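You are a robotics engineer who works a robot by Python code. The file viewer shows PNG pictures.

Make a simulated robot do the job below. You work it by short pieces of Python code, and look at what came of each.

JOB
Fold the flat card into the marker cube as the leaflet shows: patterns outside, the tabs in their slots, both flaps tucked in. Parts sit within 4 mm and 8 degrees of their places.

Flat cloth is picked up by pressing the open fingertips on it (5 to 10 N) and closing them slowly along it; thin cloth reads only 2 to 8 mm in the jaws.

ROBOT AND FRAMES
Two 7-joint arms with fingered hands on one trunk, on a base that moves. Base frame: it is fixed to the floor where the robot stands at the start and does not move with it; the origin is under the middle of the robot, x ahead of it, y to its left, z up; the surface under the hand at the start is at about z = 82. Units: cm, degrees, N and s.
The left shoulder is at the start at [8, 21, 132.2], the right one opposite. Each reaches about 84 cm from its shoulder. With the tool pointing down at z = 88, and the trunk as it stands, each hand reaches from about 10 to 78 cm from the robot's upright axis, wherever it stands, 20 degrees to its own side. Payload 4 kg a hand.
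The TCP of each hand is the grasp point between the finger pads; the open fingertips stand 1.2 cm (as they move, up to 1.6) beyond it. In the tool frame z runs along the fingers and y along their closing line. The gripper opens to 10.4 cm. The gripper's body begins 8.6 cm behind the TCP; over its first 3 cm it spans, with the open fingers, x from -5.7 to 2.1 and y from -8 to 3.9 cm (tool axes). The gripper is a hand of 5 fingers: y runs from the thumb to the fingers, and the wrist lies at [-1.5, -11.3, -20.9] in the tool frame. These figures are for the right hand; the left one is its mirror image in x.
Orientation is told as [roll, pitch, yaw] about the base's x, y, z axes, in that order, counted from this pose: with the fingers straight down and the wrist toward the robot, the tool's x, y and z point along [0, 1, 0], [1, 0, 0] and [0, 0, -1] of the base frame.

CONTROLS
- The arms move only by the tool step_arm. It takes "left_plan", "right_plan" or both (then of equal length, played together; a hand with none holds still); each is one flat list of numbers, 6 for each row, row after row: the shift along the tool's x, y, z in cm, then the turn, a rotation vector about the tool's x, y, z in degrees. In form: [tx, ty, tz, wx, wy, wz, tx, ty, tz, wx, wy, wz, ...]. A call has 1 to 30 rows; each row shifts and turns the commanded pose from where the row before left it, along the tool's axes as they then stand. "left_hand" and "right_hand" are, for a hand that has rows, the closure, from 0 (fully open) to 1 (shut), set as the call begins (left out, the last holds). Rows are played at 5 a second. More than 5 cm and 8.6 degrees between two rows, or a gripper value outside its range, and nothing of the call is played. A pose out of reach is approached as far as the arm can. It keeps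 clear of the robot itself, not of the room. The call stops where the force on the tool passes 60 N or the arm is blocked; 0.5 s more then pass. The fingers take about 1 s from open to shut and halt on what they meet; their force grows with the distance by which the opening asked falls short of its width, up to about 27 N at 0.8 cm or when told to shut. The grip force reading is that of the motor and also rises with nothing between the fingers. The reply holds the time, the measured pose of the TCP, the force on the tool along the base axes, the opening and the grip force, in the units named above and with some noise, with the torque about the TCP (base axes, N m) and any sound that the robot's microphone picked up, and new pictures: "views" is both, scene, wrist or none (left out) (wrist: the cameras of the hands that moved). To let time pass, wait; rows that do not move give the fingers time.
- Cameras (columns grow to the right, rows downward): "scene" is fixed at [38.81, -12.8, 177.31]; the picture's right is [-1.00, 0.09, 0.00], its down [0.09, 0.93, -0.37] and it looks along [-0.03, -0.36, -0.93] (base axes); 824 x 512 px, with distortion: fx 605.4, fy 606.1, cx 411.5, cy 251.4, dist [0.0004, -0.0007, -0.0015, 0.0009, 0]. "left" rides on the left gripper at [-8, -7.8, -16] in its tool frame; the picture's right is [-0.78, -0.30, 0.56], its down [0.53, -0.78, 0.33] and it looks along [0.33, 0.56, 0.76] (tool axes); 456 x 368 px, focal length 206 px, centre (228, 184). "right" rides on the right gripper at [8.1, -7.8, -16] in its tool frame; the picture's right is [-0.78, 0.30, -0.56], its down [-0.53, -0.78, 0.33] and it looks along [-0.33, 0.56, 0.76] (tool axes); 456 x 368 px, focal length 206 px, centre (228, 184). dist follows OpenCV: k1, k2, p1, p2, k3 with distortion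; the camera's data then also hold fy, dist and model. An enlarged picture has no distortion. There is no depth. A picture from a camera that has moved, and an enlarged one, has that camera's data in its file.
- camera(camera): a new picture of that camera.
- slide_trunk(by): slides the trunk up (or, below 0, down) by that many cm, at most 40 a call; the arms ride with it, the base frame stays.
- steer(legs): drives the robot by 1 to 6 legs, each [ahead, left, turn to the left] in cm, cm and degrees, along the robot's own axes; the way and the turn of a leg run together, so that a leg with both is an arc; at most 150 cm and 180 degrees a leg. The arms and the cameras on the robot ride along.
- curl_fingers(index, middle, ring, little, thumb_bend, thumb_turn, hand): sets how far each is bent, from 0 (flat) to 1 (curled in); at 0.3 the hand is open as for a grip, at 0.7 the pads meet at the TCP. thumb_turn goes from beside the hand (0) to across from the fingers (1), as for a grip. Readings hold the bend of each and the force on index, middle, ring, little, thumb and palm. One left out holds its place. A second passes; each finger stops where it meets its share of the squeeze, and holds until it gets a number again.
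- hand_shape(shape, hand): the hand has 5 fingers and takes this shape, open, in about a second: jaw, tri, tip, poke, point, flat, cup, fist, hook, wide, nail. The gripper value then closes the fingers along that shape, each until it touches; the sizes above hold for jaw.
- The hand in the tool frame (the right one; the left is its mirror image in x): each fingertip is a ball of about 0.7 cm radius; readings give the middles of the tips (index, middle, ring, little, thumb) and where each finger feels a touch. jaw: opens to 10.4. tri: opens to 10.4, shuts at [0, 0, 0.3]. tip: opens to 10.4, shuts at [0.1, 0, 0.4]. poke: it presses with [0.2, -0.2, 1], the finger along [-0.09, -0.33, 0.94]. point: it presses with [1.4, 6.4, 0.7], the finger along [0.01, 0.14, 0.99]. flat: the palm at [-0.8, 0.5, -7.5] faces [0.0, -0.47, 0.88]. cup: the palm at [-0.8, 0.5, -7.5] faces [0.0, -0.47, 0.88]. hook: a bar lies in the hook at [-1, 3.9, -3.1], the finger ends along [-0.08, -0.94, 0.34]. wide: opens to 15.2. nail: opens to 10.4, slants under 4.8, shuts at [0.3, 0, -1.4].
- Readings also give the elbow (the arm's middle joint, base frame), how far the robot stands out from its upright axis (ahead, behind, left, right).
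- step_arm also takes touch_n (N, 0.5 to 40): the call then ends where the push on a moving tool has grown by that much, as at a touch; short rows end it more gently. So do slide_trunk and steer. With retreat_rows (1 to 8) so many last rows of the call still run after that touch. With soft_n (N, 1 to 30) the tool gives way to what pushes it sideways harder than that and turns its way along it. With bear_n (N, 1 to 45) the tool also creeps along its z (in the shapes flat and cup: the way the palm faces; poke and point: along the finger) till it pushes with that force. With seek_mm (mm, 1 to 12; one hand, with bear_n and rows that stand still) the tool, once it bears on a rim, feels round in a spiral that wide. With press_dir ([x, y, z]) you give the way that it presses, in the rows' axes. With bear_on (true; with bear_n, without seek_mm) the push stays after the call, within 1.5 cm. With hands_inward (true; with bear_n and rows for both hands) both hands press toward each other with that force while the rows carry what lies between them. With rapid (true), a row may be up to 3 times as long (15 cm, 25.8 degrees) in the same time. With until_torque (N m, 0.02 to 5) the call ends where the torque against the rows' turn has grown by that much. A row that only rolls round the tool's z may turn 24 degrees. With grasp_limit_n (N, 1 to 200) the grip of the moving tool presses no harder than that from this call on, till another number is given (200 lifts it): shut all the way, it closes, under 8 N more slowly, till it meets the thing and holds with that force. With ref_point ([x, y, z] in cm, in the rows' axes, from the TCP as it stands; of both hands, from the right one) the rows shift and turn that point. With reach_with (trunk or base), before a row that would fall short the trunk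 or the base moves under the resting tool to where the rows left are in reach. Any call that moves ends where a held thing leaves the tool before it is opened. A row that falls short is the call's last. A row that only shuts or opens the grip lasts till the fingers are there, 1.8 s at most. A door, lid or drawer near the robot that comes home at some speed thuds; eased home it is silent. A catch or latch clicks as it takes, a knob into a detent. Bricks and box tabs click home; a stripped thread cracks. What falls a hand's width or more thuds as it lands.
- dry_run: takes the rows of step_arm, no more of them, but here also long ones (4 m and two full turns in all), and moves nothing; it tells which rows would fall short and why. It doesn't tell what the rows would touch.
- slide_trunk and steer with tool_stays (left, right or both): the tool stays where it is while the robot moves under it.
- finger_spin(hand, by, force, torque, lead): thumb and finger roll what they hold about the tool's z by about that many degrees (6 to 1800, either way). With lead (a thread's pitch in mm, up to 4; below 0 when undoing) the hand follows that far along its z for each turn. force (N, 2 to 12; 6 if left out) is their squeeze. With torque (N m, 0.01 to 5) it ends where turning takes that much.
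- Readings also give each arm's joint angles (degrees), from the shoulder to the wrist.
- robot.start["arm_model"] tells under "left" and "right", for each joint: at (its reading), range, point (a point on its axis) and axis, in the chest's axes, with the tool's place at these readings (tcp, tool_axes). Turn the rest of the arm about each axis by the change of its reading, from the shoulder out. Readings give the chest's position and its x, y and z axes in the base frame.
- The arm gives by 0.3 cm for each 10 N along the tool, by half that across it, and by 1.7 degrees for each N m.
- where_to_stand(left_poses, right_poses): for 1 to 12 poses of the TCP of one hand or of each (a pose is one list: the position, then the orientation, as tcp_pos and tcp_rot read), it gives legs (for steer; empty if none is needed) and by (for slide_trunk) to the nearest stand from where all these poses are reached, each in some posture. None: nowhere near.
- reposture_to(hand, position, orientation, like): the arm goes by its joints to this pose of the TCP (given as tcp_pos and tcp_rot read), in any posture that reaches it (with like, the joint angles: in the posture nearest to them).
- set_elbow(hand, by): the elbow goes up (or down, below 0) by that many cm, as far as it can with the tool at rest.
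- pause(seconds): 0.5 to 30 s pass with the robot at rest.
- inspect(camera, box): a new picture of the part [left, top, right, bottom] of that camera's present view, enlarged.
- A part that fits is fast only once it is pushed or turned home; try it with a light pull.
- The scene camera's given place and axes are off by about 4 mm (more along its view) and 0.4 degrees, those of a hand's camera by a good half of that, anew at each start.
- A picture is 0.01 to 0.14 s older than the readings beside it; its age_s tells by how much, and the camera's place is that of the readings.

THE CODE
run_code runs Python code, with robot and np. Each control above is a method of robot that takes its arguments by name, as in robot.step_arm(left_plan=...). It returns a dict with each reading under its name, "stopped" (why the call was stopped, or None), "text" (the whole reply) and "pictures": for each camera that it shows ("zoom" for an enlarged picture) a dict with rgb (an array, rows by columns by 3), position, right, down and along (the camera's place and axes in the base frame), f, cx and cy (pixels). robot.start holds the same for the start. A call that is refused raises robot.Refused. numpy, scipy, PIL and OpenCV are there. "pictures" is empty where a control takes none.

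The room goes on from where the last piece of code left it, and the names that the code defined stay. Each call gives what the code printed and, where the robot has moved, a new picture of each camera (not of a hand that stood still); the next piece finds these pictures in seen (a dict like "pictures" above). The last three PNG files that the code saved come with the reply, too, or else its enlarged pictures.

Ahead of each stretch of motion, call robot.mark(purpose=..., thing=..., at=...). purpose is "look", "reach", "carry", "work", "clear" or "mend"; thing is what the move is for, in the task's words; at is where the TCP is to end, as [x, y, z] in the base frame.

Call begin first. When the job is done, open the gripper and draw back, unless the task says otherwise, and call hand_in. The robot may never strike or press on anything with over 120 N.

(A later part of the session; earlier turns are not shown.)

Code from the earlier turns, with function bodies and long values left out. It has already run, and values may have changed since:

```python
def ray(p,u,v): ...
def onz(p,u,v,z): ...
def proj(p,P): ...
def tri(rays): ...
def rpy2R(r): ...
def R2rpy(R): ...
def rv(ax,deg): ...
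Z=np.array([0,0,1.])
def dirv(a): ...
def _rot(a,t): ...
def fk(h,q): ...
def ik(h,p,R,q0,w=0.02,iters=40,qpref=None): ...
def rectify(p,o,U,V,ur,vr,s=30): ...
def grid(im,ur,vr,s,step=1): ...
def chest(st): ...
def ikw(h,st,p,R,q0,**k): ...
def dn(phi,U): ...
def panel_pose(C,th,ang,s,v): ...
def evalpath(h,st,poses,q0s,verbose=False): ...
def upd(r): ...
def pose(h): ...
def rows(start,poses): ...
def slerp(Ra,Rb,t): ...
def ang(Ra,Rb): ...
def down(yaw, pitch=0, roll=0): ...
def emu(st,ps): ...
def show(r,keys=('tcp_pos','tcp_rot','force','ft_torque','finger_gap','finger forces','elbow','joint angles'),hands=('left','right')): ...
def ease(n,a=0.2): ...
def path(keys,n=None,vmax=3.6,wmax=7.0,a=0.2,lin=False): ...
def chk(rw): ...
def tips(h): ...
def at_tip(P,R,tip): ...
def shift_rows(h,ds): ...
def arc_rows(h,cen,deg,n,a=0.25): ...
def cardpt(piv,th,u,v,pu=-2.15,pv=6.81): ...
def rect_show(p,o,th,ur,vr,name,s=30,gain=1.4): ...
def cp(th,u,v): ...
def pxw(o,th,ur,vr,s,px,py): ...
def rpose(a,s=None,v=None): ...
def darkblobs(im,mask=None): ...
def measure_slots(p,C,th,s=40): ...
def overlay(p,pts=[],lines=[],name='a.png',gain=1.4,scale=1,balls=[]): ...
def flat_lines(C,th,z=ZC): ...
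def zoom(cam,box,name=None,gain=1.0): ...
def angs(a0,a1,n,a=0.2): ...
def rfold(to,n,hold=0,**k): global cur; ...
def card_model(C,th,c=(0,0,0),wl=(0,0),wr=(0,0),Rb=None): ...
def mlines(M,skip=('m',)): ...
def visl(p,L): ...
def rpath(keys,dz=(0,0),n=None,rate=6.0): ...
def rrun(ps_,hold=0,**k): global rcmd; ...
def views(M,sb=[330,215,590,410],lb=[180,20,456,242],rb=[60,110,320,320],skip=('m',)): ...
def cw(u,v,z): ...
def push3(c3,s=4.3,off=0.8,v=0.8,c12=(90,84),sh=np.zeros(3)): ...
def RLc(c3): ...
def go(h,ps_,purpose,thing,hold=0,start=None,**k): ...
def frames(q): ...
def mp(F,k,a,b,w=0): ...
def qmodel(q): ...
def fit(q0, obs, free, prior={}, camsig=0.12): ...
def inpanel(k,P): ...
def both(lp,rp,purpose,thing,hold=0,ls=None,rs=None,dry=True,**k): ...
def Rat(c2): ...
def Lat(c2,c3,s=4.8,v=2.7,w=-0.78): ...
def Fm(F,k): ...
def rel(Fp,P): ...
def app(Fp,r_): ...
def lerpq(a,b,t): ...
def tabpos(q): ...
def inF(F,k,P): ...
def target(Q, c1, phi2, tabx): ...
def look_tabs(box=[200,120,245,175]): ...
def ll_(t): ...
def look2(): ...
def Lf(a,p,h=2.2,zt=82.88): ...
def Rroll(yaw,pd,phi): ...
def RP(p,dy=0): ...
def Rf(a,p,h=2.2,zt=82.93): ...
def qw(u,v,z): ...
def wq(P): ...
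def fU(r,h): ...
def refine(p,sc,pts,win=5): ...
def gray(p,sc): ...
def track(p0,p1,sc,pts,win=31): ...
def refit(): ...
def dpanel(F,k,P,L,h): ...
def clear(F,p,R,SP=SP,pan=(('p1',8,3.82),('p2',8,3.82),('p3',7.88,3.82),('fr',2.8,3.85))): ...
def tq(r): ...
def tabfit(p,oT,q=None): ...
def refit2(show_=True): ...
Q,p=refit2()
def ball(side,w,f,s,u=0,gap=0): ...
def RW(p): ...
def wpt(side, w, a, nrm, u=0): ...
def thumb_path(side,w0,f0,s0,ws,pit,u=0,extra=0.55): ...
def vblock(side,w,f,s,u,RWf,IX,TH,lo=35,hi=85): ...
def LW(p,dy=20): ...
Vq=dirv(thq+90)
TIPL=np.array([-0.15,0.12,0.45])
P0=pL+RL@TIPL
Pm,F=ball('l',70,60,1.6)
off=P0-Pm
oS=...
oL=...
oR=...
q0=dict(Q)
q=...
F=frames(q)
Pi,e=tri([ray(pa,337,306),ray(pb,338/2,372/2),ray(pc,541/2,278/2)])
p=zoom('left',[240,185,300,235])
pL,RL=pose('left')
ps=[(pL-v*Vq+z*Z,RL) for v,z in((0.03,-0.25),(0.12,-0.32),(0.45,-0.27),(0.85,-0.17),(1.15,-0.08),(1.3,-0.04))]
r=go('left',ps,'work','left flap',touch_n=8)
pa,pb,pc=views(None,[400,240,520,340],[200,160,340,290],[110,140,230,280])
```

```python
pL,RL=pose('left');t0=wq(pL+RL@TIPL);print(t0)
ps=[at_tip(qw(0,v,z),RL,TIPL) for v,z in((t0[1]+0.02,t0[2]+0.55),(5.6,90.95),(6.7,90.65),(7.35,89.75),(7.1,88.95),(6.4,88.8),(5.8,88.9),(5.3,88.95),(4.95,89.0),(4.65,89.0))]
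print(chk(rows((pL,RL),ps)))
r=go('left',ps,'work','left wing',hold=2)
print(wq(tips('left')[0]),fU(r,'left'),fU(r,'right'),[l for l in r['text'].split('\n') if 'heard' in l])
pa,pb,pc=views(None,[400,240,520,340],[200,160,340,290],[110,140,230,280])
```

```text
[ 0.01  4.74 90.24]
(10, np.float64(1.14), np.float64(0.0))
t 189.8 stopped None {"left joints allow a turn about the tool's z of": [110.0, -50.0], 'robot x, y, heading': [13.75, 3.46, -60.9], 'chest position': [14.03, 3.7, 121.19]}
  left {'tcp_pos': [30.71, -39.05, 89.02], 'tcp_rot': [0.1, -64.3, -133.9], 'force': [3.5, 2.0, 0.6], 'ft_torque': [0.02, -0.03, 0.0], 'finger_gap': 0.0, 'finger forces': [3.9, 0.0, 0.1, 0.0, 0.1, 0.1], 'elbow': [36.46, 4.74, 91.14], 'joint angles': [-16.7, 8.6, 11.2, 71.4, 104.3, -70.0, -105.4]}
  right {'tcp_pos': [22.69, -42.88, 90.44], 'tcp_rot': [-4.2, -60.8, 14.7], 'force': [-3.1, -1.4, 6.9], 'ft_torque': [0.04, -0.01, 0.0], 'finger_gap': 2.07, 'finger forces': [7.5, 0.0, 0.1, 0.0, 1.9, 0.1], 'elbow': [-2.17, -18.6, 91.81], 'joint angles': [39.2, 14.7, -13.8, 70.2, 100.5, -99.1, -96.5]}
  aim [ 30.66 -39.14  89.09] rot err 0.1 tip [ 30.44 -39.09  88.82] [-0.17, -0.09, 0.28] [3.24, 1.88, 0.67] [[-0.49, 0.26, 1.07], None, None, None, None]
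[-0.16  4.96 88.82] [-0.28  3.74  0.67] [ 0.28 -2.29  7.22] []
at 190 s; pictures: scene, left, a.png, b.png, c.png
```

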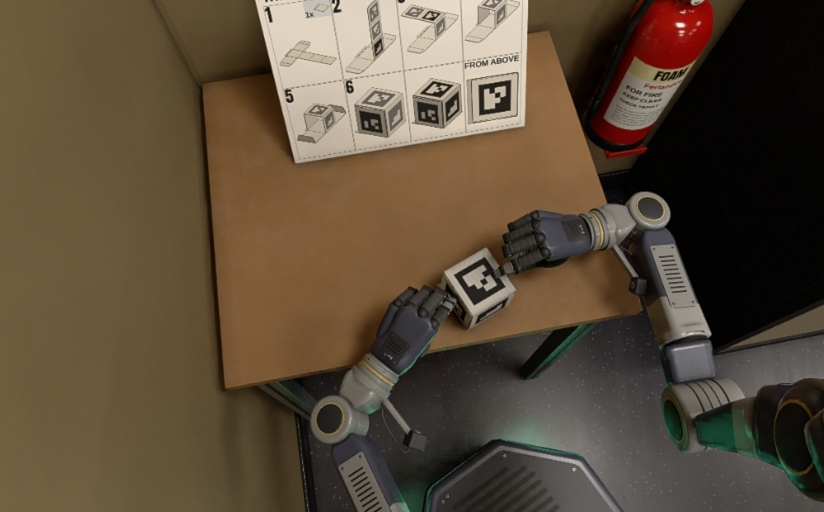

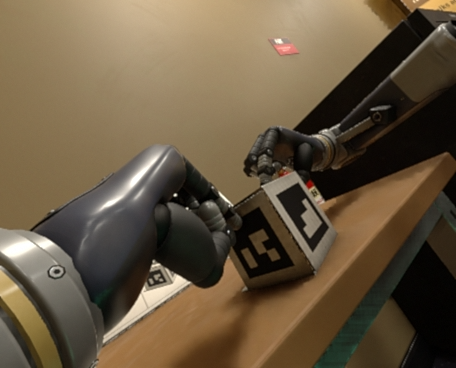

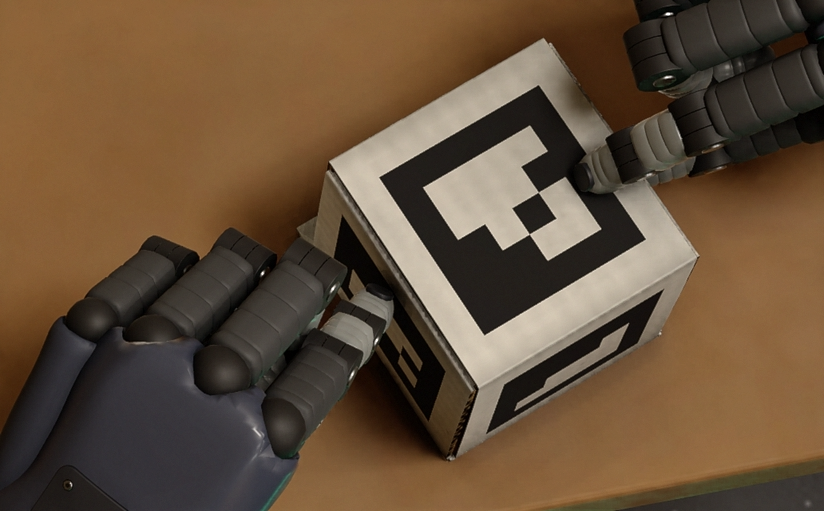

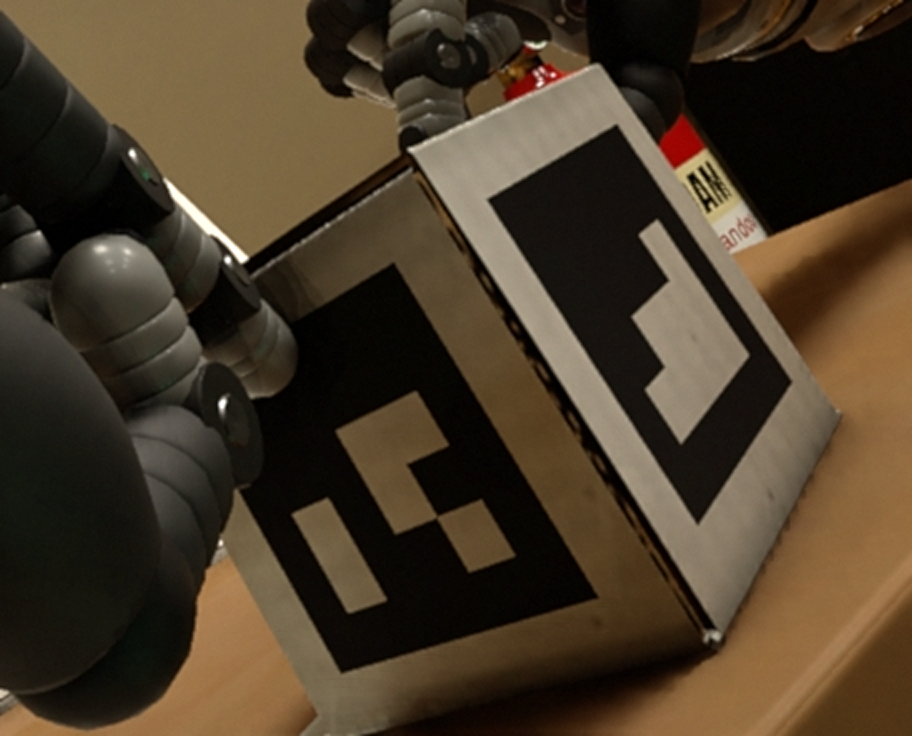

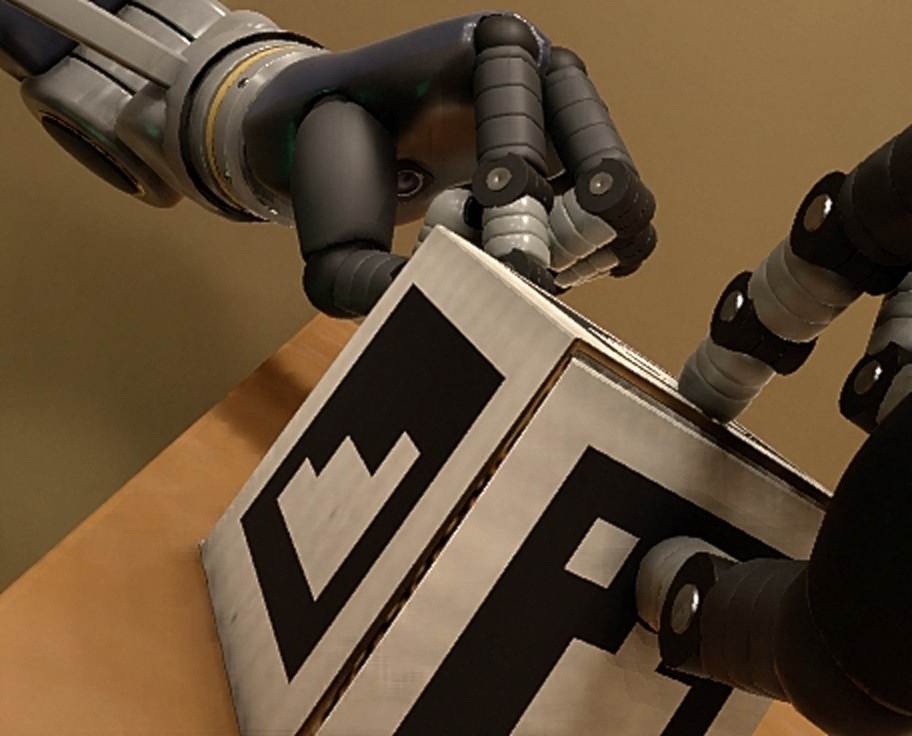

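```python
oS=[('p2',1.2,2.8,-0.1,485,334),('p2',6.8,2.8,-0.1,379,177),('p2',6.8,-2.8,-0.1,540,85),('p2',1.2,-2.8,-0.1,646,239),('p1',1.2,2.8,-0.1,486,434),('wl',6.8,-2.8,-0.1,446,370),('wl',1.2,-2.8,-0.1,429,420),('wl',6.8,2.8,-0.1,342,213)]
oL=[('wl',6.8,-2.8,-0.1,395,263),('wl',1.2,-2.8,-0.1,598,596),('wl',1.2,2.8,-0.1,341,673),('p1',6.8,2.8,-0.1,487,199),('p1',6.8,-2.8,-0.1,618,124),('p1',1.2,2.8,-0.1,698,523),('p1',1.2,-2.8,-0.1,792,382)]
oR=[('p1',6.8,2.8,-0.1,414,282),('p1',6.8,-2.8,-0.1,505,377),('p1',1.2,2.8,-0.1,239,519),('p1',1.2,-2.8,-0.1,290,683),('wr',6.8,-2.8,-0.1,590,445)]
q0=dict(Q);q0.update(wl=90,fl=90)
q=fit(q0,[(pa,1,oS),(pb,2,oL),(pc,2,oR)],['x','y','z','th','wl','wr','c1','c2'],{'z':(82.15,0.1)})
p=zoom('scene',[440,285,490,335]);overlay(p,name='a.png',gain=1.6)
p=zoom('left',[245,170,295,215]);overlay(p,name='b.png',scale=2,gain=2.0)
p=zoom('scene',[475,240,525,295]);overlay(p,name='c.png',gain=1.6)
```

```text
{'x': 26.11, 'y': -41.31, 'z': 82.21, 'th': -64.02, 'wl': 90.55, 'wr': 90.25, 'c1': 90.19, 'c2': 86.83}
res [0.03, 0.06, 0.05, 0.08, 0.04, 0.01, 0.02, 0.08, 0.05, 0.05, 0.06, 0.07, 0.03, 0.05, 0.02, 0.04, 0.03, 0.04, 0.02, 0.07] cam [ 0.06  0.06 -0.1  -0.1  -0.06 -0.01  0.03 -0.01  0.01]
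at 190 s; pictures: a.png, b.png, c.png
```

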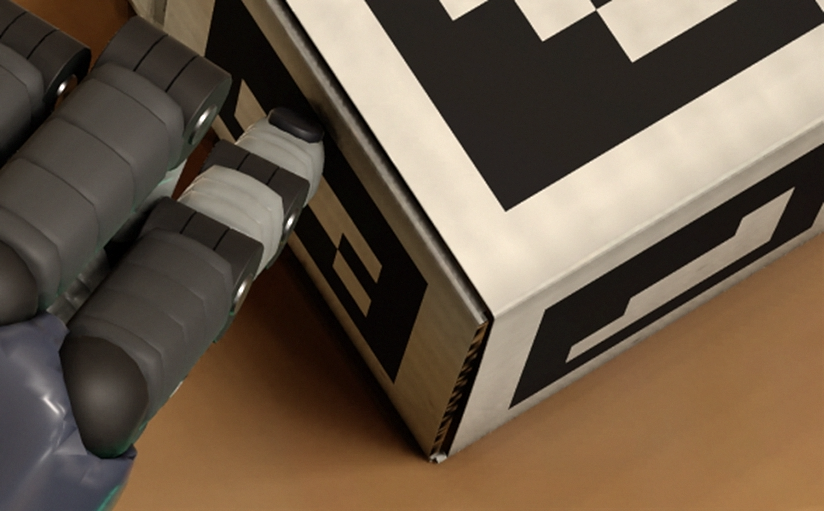

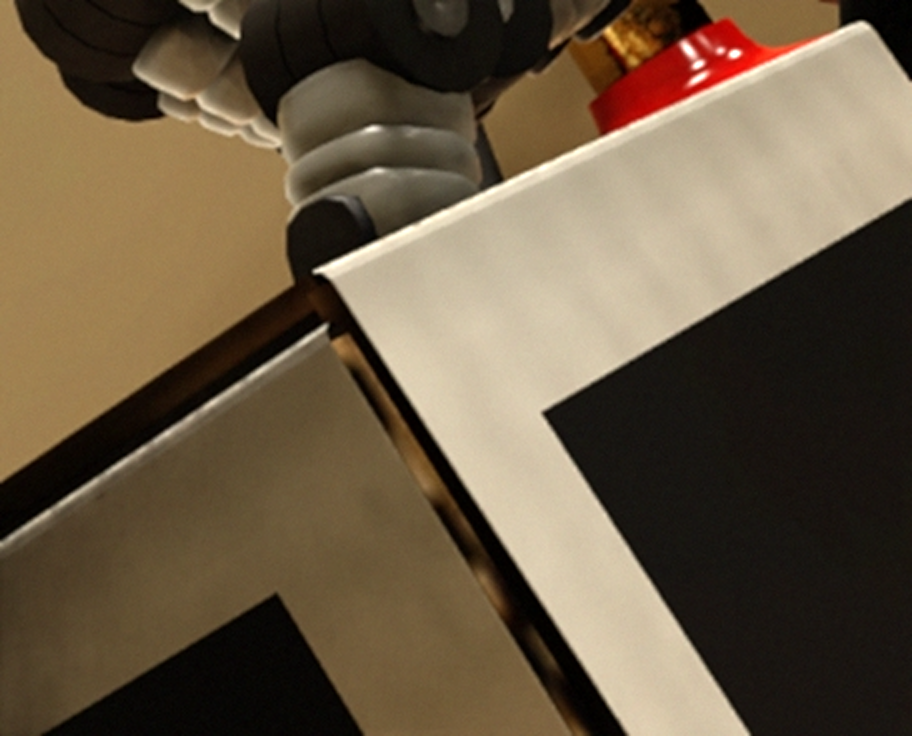

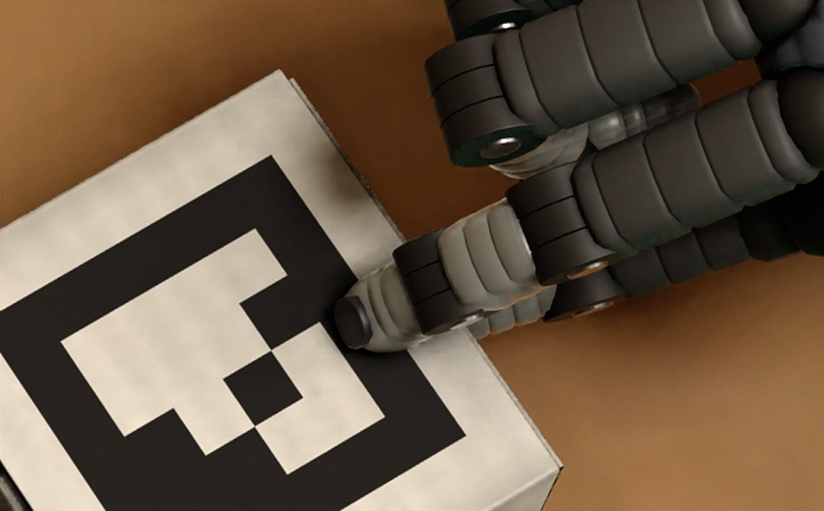

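```python
pL,RL=pose('left');pR,RR=pose('right')
lp=path([(pL,RL),(pL+Vq*2.0+Z*0.4,RL),(qw(-1,14,98),LW(42))],10)
rp=[(pR,RR)]+path([(pR,RR),(pR-Vq*1.0+Z*1.6,RR),(qw(-1,-13,99),RW(42))],9)
r=both(lp,rp,'clear','cube')
if r and not r['stopped']:
    r=robot.hand_shape(shape='jaw',hand='left');upd(r)
    r=robot.hand_shape(shape='jaw',hand='right');show(r)
    print([l for l in r['text'].split('\n') if 'heard' in l])
    for h in('left','right'):print([list(map(float,wq(t))) for t in tips(h)])
    C3=qw(0,0,86.2);bx=[]
    for cam in('left','right'):
        pp=robot.camera(camera=cam)['pictures'][cam];u,v=proj(pp,C3);bx.append([max(0,u-55),max(0,v-48),min(456,u+55),min(368,v+48)]);print(cam,u,v)
    pa,pb,pc=views(None,[425,240,535,335],bx[0],bx[1])
```

```text
(10, np.float64(1.72), np.float64(3.05)) (10, np.float64(1.69), np.float64(2.85))
t 191.1 stopped stopped in row 5 (right hand): the held thing left the tool; the commanded pose is now the measured one {"left joints allow a turn about the tool's z of": [110.0, -60.0], "right joints allow a turn about the tool's z of": [230.0, -100.0], 'robot x, y, heading': [13.74, 3.46, -60.9], 'chest position': [14.03, 3.52, 121.16], 'stopped in row 5 (right hand)': 'the held thing left the tool; the commanded pose is now the measured one'}
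  left {'tcp_pos': [33.53, -37.85, 89.92], 'tcp_rot': [-0.9, -61.1, -132.9], 'force': [0.2, -0.1, 1.3], 'ft_torque': [0.03, 0.02, 0.03], 'finger_gap': 0.0, 'finger forces': [0.0, 0.1, 0.0, 0.0, 0.0, 0.0], 'elbow': [36.31, 4.73, 91.28], 'joint angles': [-12.5, 8.2, 12.7, 76.3, 98.4, -73.9, -98.0]}
  right {'tcp_pos': [21.79, -43.6, 92.14], 'tcp_rot': [-3.6, -59.6, 14.0], 'force': [-0.4, -0.1, 0.2], 'ft_torque': [-0.01, -0.03, -0.02], 'finger_gap': 1.85, 'finger forces': [0.0, 0.0, 0.1, 0.0, 0.0, 0.0], 'elbow': [-2.19, -19.07, 91.85], 'joint angles': [40.2, 15.8, -12.7, 73.0, 100.0, -100.4, -92.2]}
  L err [-4.68 -3.46 -8.08] R err [ 7.87  2.58 -6.86] None None None
at 191 s; pictures: scene, right, left
```

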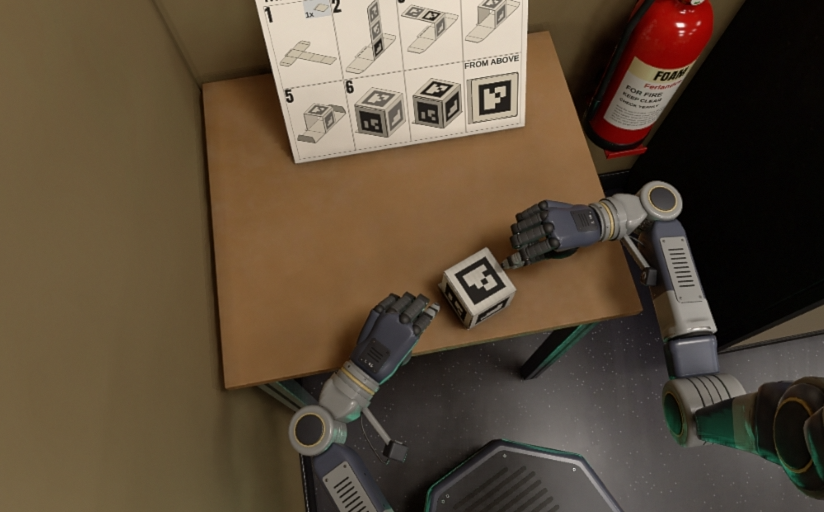

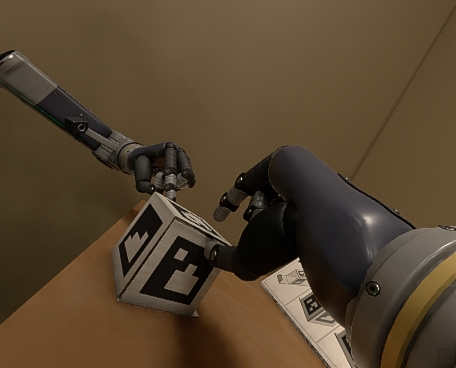

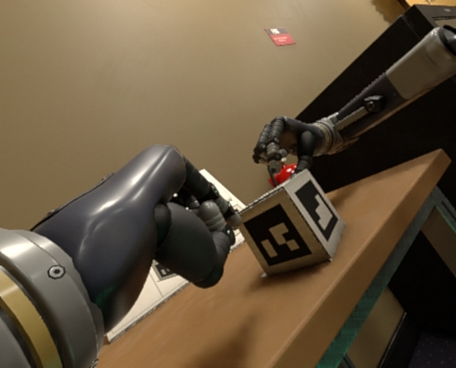

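```python
pa=zoom('scene',[425,240,535,335]);overlay(pa,name='a.png',gain=1.5)
pb=zoom('left',[225,160,360,285]);overlay(pb,name='b.png',gain=2.0,scale=2)
pc=zoom('right',[95,185,245,325]);overlay(pc,name='c.png',gain=2.2,scale=2)
```

```text
at 191 s; pictures: a.png, b.png, c.png
```

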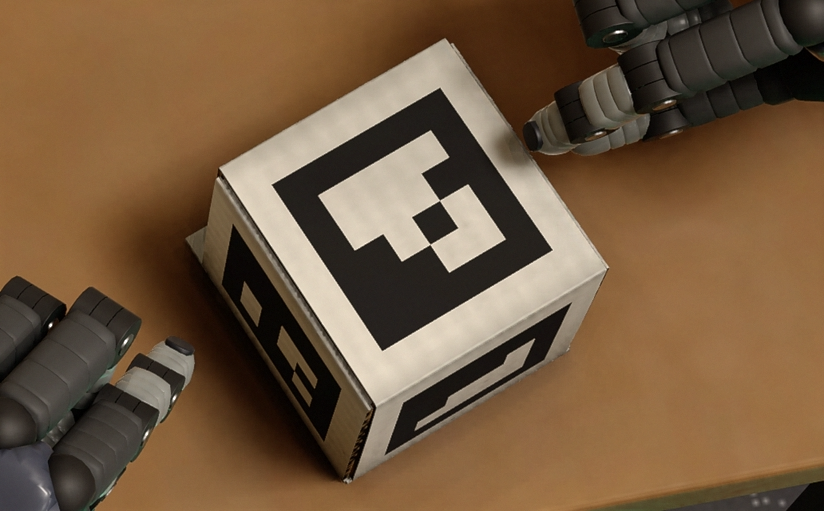

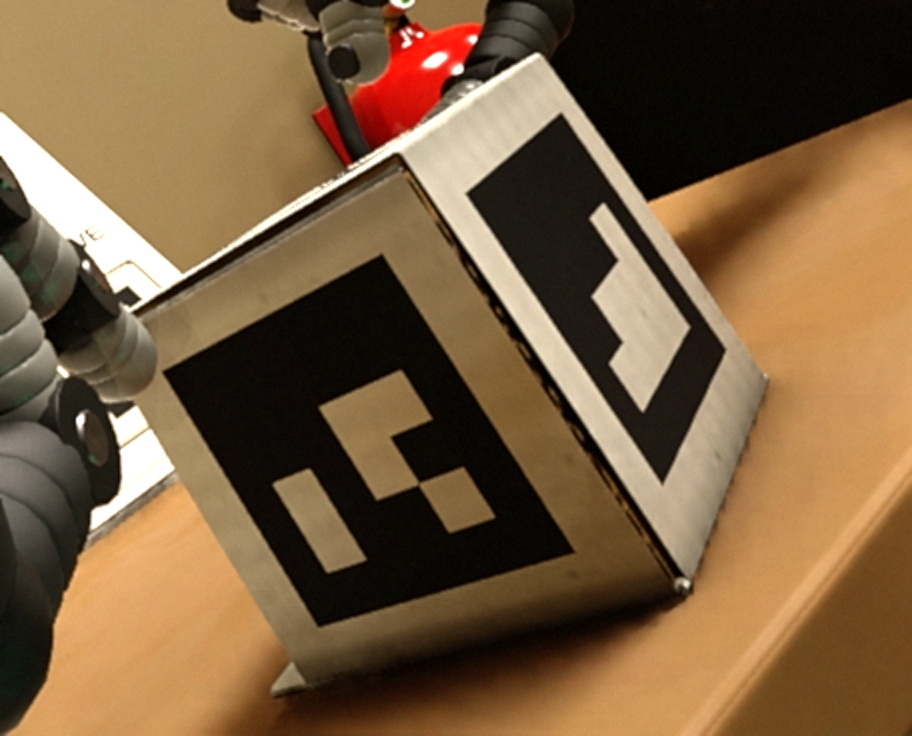

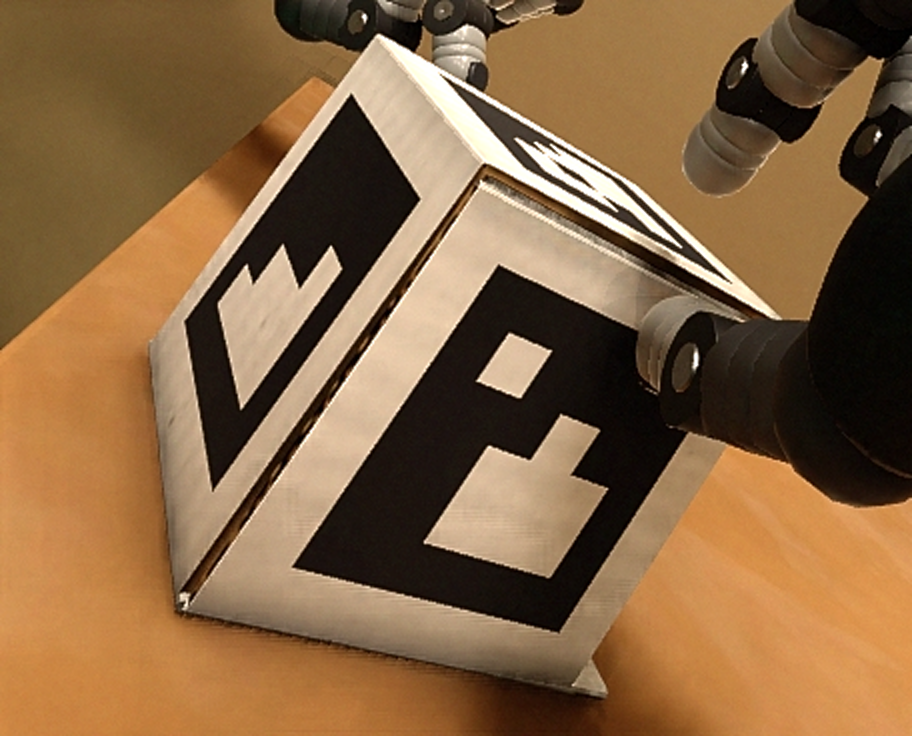

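```python
pL,RL=pose('left');pR,RR=pose('right')
lp=path([(pL,RL),(qw(-1,14,98),LW(42))],7)
rp=path([(pR,RR),(qw(-1,-13,99),RW(42))],7)
r=both(lp,rp,'clear','cube')
if r and not r['stopped']:
    r=robot.hand_shape(shape='jaw',hand='left');upd(r)
    r=robot.hand_shape(shape='jaw',hand='right');show(r)
    print([l for l in r['text'].split('\n') if 'heard' in l])
    for h in('left','right'):print([list(map(float,wq(t))) for t in tips(h)])
    C3=qw(0,0,86.2);bx=[]
    for cam in('left','right'):
        pp=robot.camera(camera=cam)['pictures'][cam];u,v=proj(pp,C3);bx.append([max(0,u-55),max(0,v-48),min(456,u+55),min(368,v+48)]);print(cam,u,v)
    pa,pb,pc=views(None,[425,240,535,335],bx[0],bx[1])
```

```text
(7, np.float64(1.66), np.float64(3.18)) (7, np.float64(1.79), np.float64(2.95))
t 193.0 stopped None {"left joints allow a turn about the tool's z of": [150.0, -140.0], "right joints allow a turn about the tool's z of": [130.0, -110.0], 'robot x, y, heading': [13.74, 3.46, -60.9], 'chest position': [14.0, 3.53, 121.16]}
  left {'tcp_pos': [38.23, -34.36, 98.04], 'tcp_rot': [-0.2, -42.0, -134.2], 'force': [-0.2, 1.1, -0.5], 'ft_torque': [0.0, 0.01, -0.03], 'finger_gap': 0.0, 'finger forces': [0.0, 0.0, 0.1, 0.0, 0.0, 0.1], 'elbow': [38.19, 1.34, 91.83], 'joint angles': [-4.7, 15.4, 13.0, 99.7, 73.4, -88.2, -64.5]}
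  right {'tcp_pos': [13.8, -46.1, 98.85], 'tcp_rot': [0.5, -42.0, 10.7], 'force': [-0.1, -0.4, 0.0], 'ft_torque': [-0.02, 0.03, -0.02], 'finger_gap': 1.85, 'finger forces': [0.1, 0.1, 0.0, 0.0, 0.0, 0.1], 'elbow': [-5.18, -24.72, 93.91], 'joint angles': [49.4, 28.1, -13.1, 84.7, 92.5, -110.0, -70.1]}
  L err [0.02 0.03 0.04] R err [-0.12  0.08 -0.15] None None None
t 194.8 stopped None {'robot x, y, heading': [13.74, 3.46, -60.9], 'chest position': [14.0, 3.54, 121.16]}
  left {'tcp_pos': [38.23, -34.39, 98.08], 'tcp_rot': [-0.1, -42.2, -134.3], 'force': [0.2, 0.2, 0.1], 'ft_torque': [-0.01, 0.02, 0.0], 'finger_gap': 9.81, 'finger forces': [0.1, 0.1, 0.0, 0.1, 0.0, 0.0], 'elbow': [38.19, 1.34, 91.83], 'joint angles': [-4.7, 15.4, 13.0, 99.6, 73.5, -88.2, -64.6]}
  right {'tcp_pos': [13.83, -46.09, 98.84], 'tcp_rot': [0.5, -42.1, 10.8], 'force': [0.5, 0.0, 0.5], 'ft_torque': [0.01, 0.0, 0.0], 'finger_gap': 9.62, 'finger forces': [0.0, 0.0, 0.0, 0.1, 0.0, 0.0], 'elbow': [-5.18, -24.72, 93.91], 'joint angles': [49.3, 28.1, -13.1, 84.7, 92.5, -110.0, -70.2]}
[]
[[0.0, 9.62, 101.64], [1.62, 10.09, 101.66], [3.14, 10.91, 102.04], [4.08, 12.65, 103.34], [-2.45, 18.0, 93.98]]
[[-0.57, -8.78, 102.18], [1.12, -9.06, 102.35], [2.65, -9.75, 102.46], [3.75, -11.76, 103.13], [-2.14, -17.05, 94.83]]
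left 308.03982877902877 221.62711930534027
right 153.95533665598018 232.79188227261375
at 196 s; pictures: scene, right, left, a.png, b.png, c.png
```

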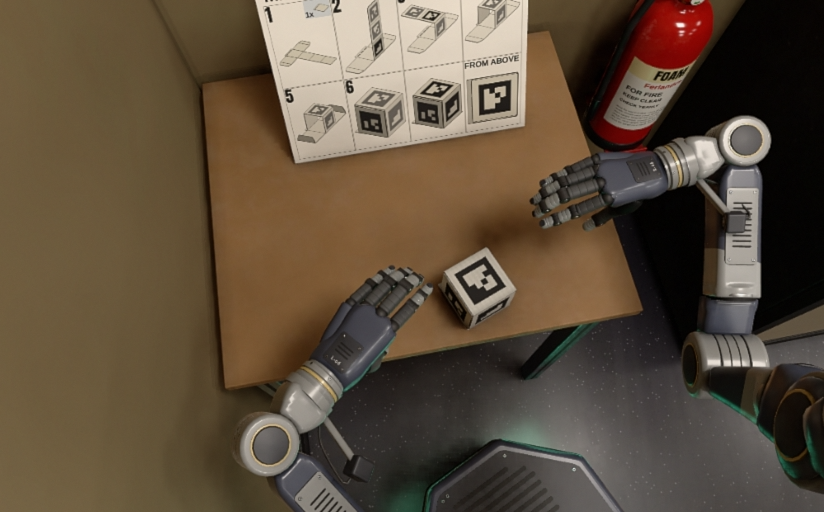

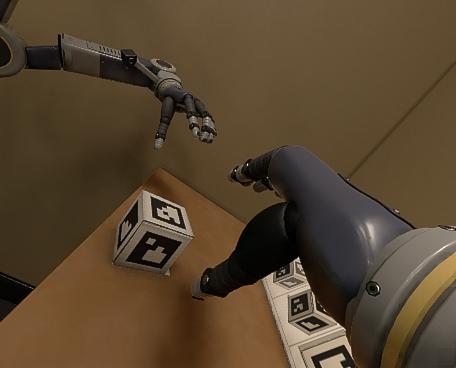

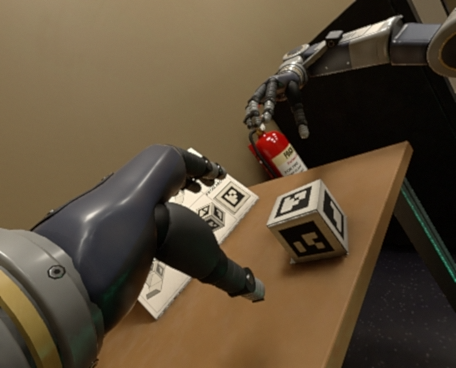

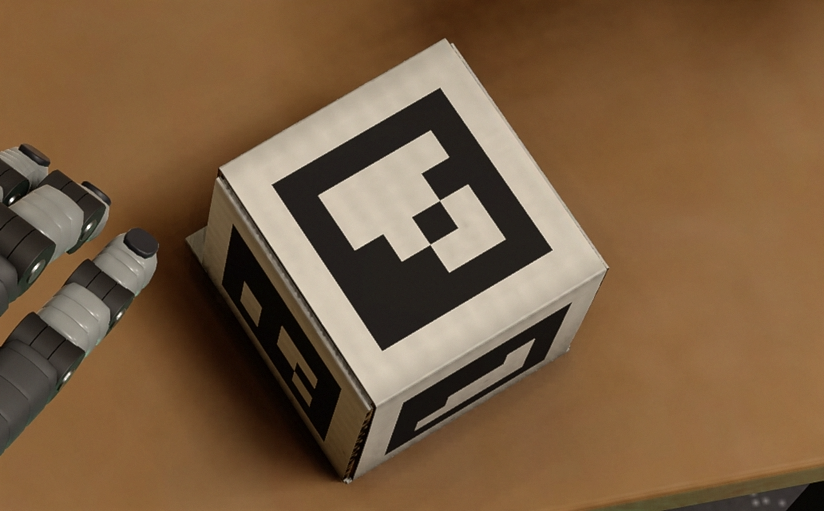

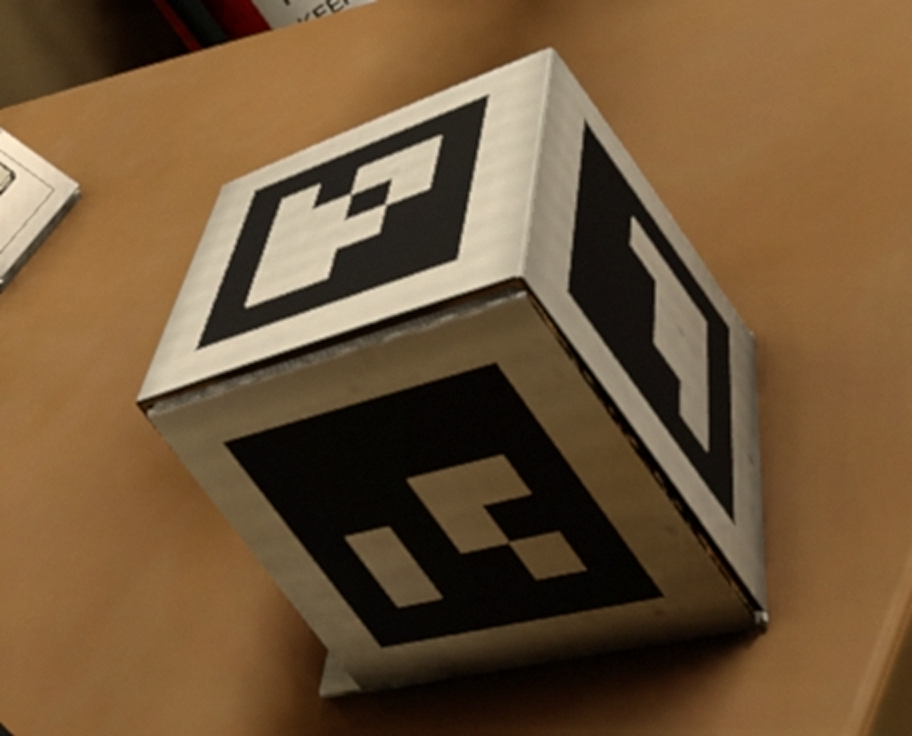

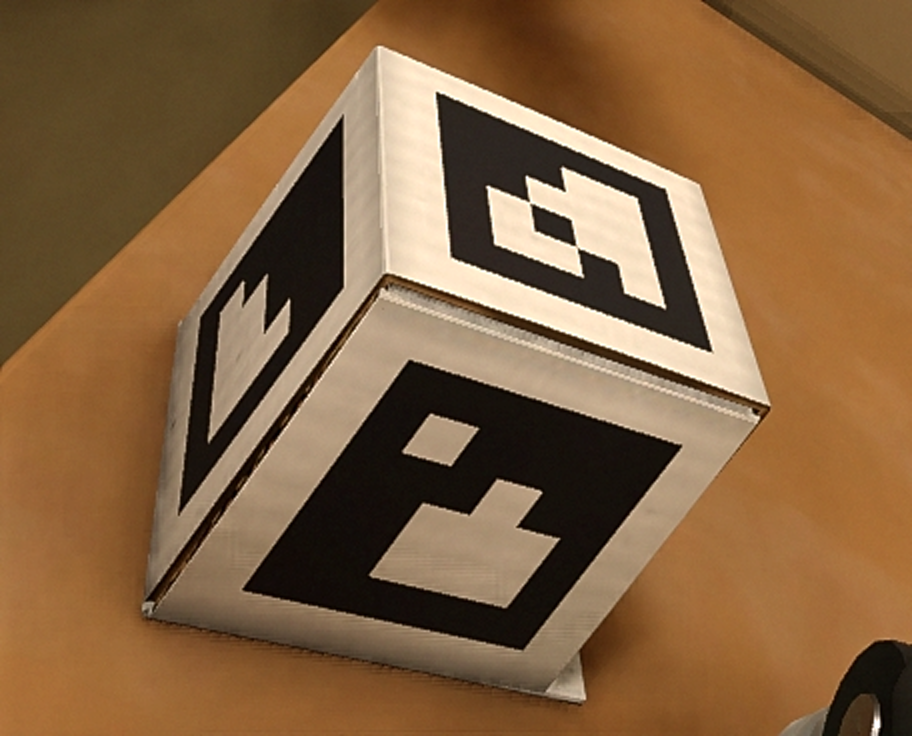

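```python
oS=[('p2',1.2,2.8,-0.1,382,351),('p2',6.8,2.8,-0.1,272,185),('p2',6.8,-2.8,-0.1,440,88),('p2',1.2,-2.8,-0.1,553,250),('p1',1.2,2.8,-0.1,384,455),('p1',6.8,2.8,-0.1,403,402),('p1',6.8,-2.8,-0.1,571,303),('wl',6.8,-2.8,-0.1,342,389),('wl',1.2,-2.8,-0.1,324,441),('wl',6.8,2.8,-0.1,232,224)]
oL=[('p2',1.2,2.8,-0.1,458,259),('p2',6.8,2.8,-0.1,197,349),('p2',6.8,-2.8,-0.1,256,190),('p2',1.2,-2.8,-0.1,489,95),('wl',6.8,-2.8,-0.1,497,362),('wl',6.8,2.8,-0.1,223,442),('wl',1.2,-2.8,-0.1,664,597),('wl',1.2,2.8,-0.1,381,647),('p1',6.8,2.8,-0.1,568,291),('p1',6.8,-2.8,-0.1,585,118),('p1',1.2,2.8,-0.1,734,523),('p1',1.2,-2.8,-0.1,730,329)]
oR=[('p2',1.2,2.8,-0.1,436,92),('p2',1.2,-2.8,-0.1,451,258),('p2',6.8,-2.8,-0.1,713,352),('p2',6.8,2.8,-0.1,666,189),('wr',6.8,-2.8,-0.1,410,360),('wr',6.8,2.8,-0.1,683,445),('wr',1.2,-2.8,-0.1,242,590),('wr',1.2,2.8,-0.1,524,650),('p1',6.8,2.8,-0.1,344,115),('p1',6.8,-2.8,-0.1,343,287),('p1',1.2,-2.8,-0.1,178,517),('p1',1.2,2.8,-0.1,200,318)]
q0=dict(Q);q0.update(wl=90,fl=90,wr=90,fr=90)
q=fit(q0,[(pa,1,oS),(pb,2,oL),(pc,2,oR)],['x','y','z','th','wl','wr','c1','c2','rx','ry'],{'z':(82.15,0.1),'rx':(0,0.5),'ry':(0,0.5)})
F=frames(q);print('top centre in base frame',np.round(inF(F,'b',mp(F,'p2',4,0)),2),'top far edge',np.round(inF(F,'b',mp(F,'p2',8,0)),2),'wing tops',np.round(inF(F,'b',mp(F,'wl',7.72,0)),2),np.round(inF(F,'b',mp(F,'wr',7.72,0)),2))
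r=robot.pause(seconds=3);print([l for l in r['text'].split('\n') if 'heard' in l])
a,b,c=views(None,[425,240,535,335],bx[0],bx[1])
for p0,p1,sc,o in((pa,a,1,oS),(pb,b,2,oL),(pc,c,2,oR)):
    t=track(p0,p1,sc,o);dd=np.array([[x[4]-y[4],x[5]-y[5]] for x,y in zip(t,o)]);print('largest corner shift px',np.round(np.abs(dd-dd.mean(0)).max(),2))
```

```text
{'x': 25.99, 'y': -41.29, 'z': 82.31, 'th': -64.11, 'wl': 90.07, 'wr': 90.2, 'c1': 90.37, 'c2': 89.26, 'rx': 0.01, 'ry': 0.1}
res [0.03, 0.05, 0.07, 0.08, 0.05, 0.04, 0.04, 0.04, 0.03, 0.06, 0.03, 0.02, 0.02, 0.02, 0.05, 0.01, 0.06, 0.04, 0.04, 0.06, 0.04, 0.02, 0.02, 0.01, 0.01, 0.02, 0.02, 0.02, 0.05, 0.03, 0.03, 0.04, 0.03, 0.01] cam [ 0.02  0.09 -0.14 -0.09 -0.03 -0.01  0.06 -0.05 -0.04]
top centre in base frame [ 0.05 -0.    8.03] top far edge [4.05 0.   8.05] wing tops [-0.    3.99  7.72] [-0.   -3.97  7.72]
[]
largest corner shift px 0.02
largest corner shift px 0.6
largest corner shift px 0.42
at 201 s; pictures: scene, a.png, b.png, c.png
```

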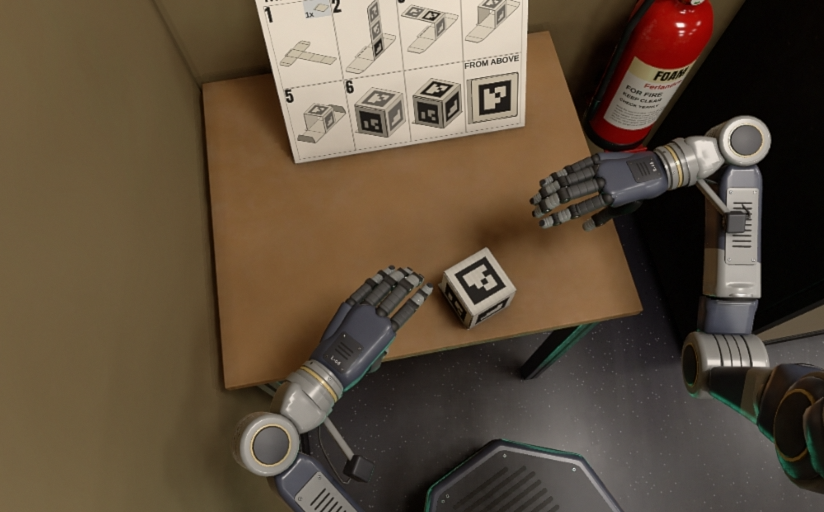

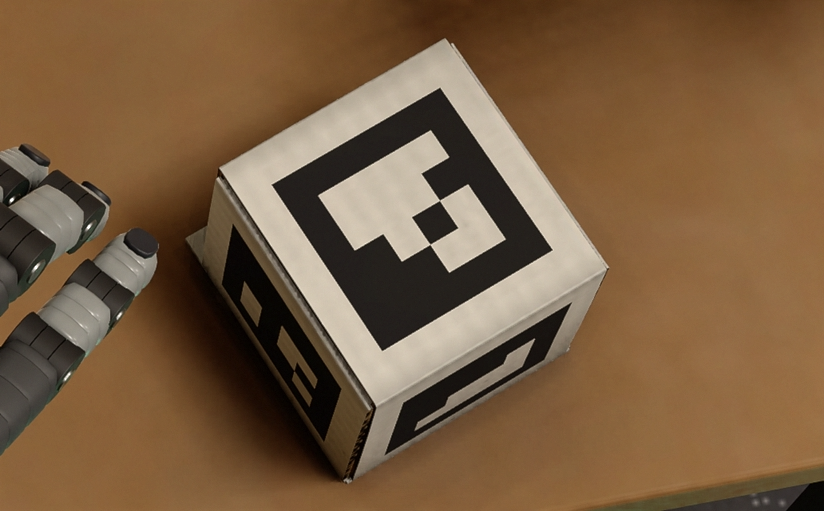

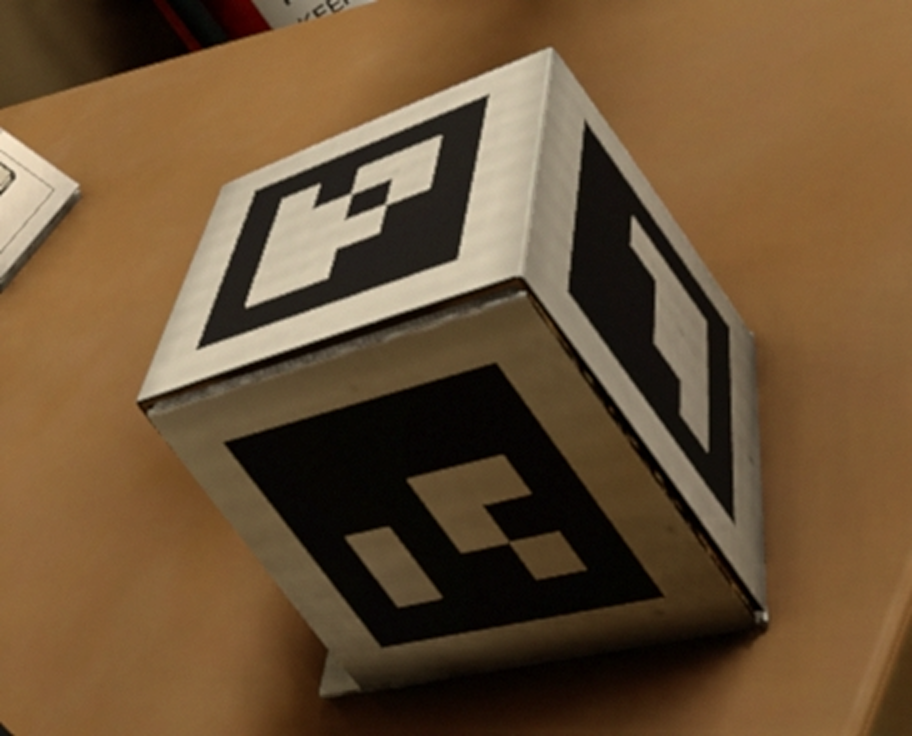

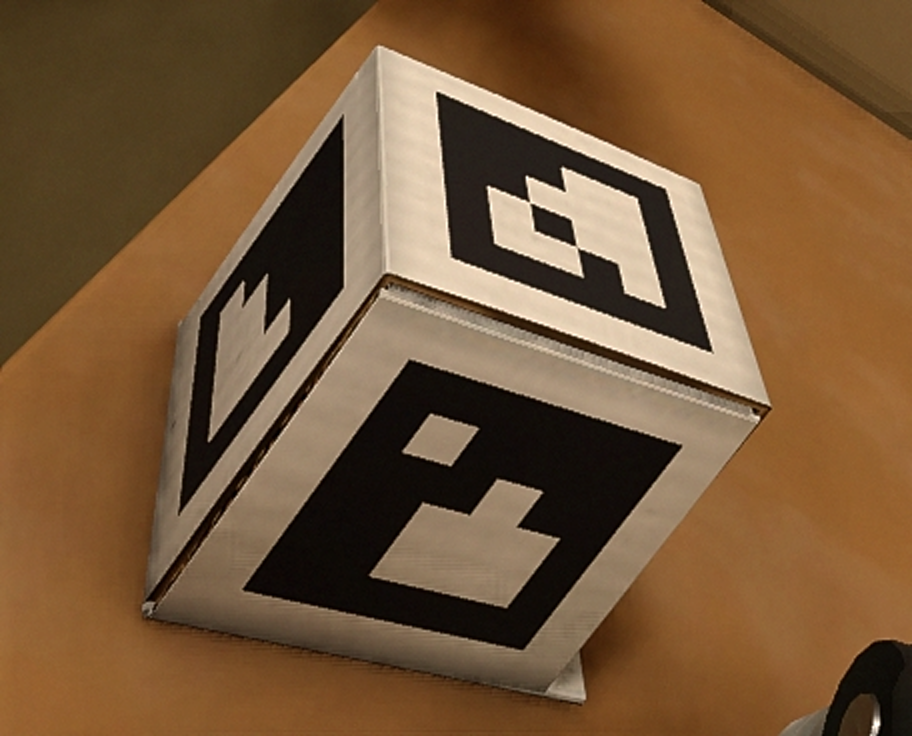

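Request:
hand_in()

```text
Handed in.
```

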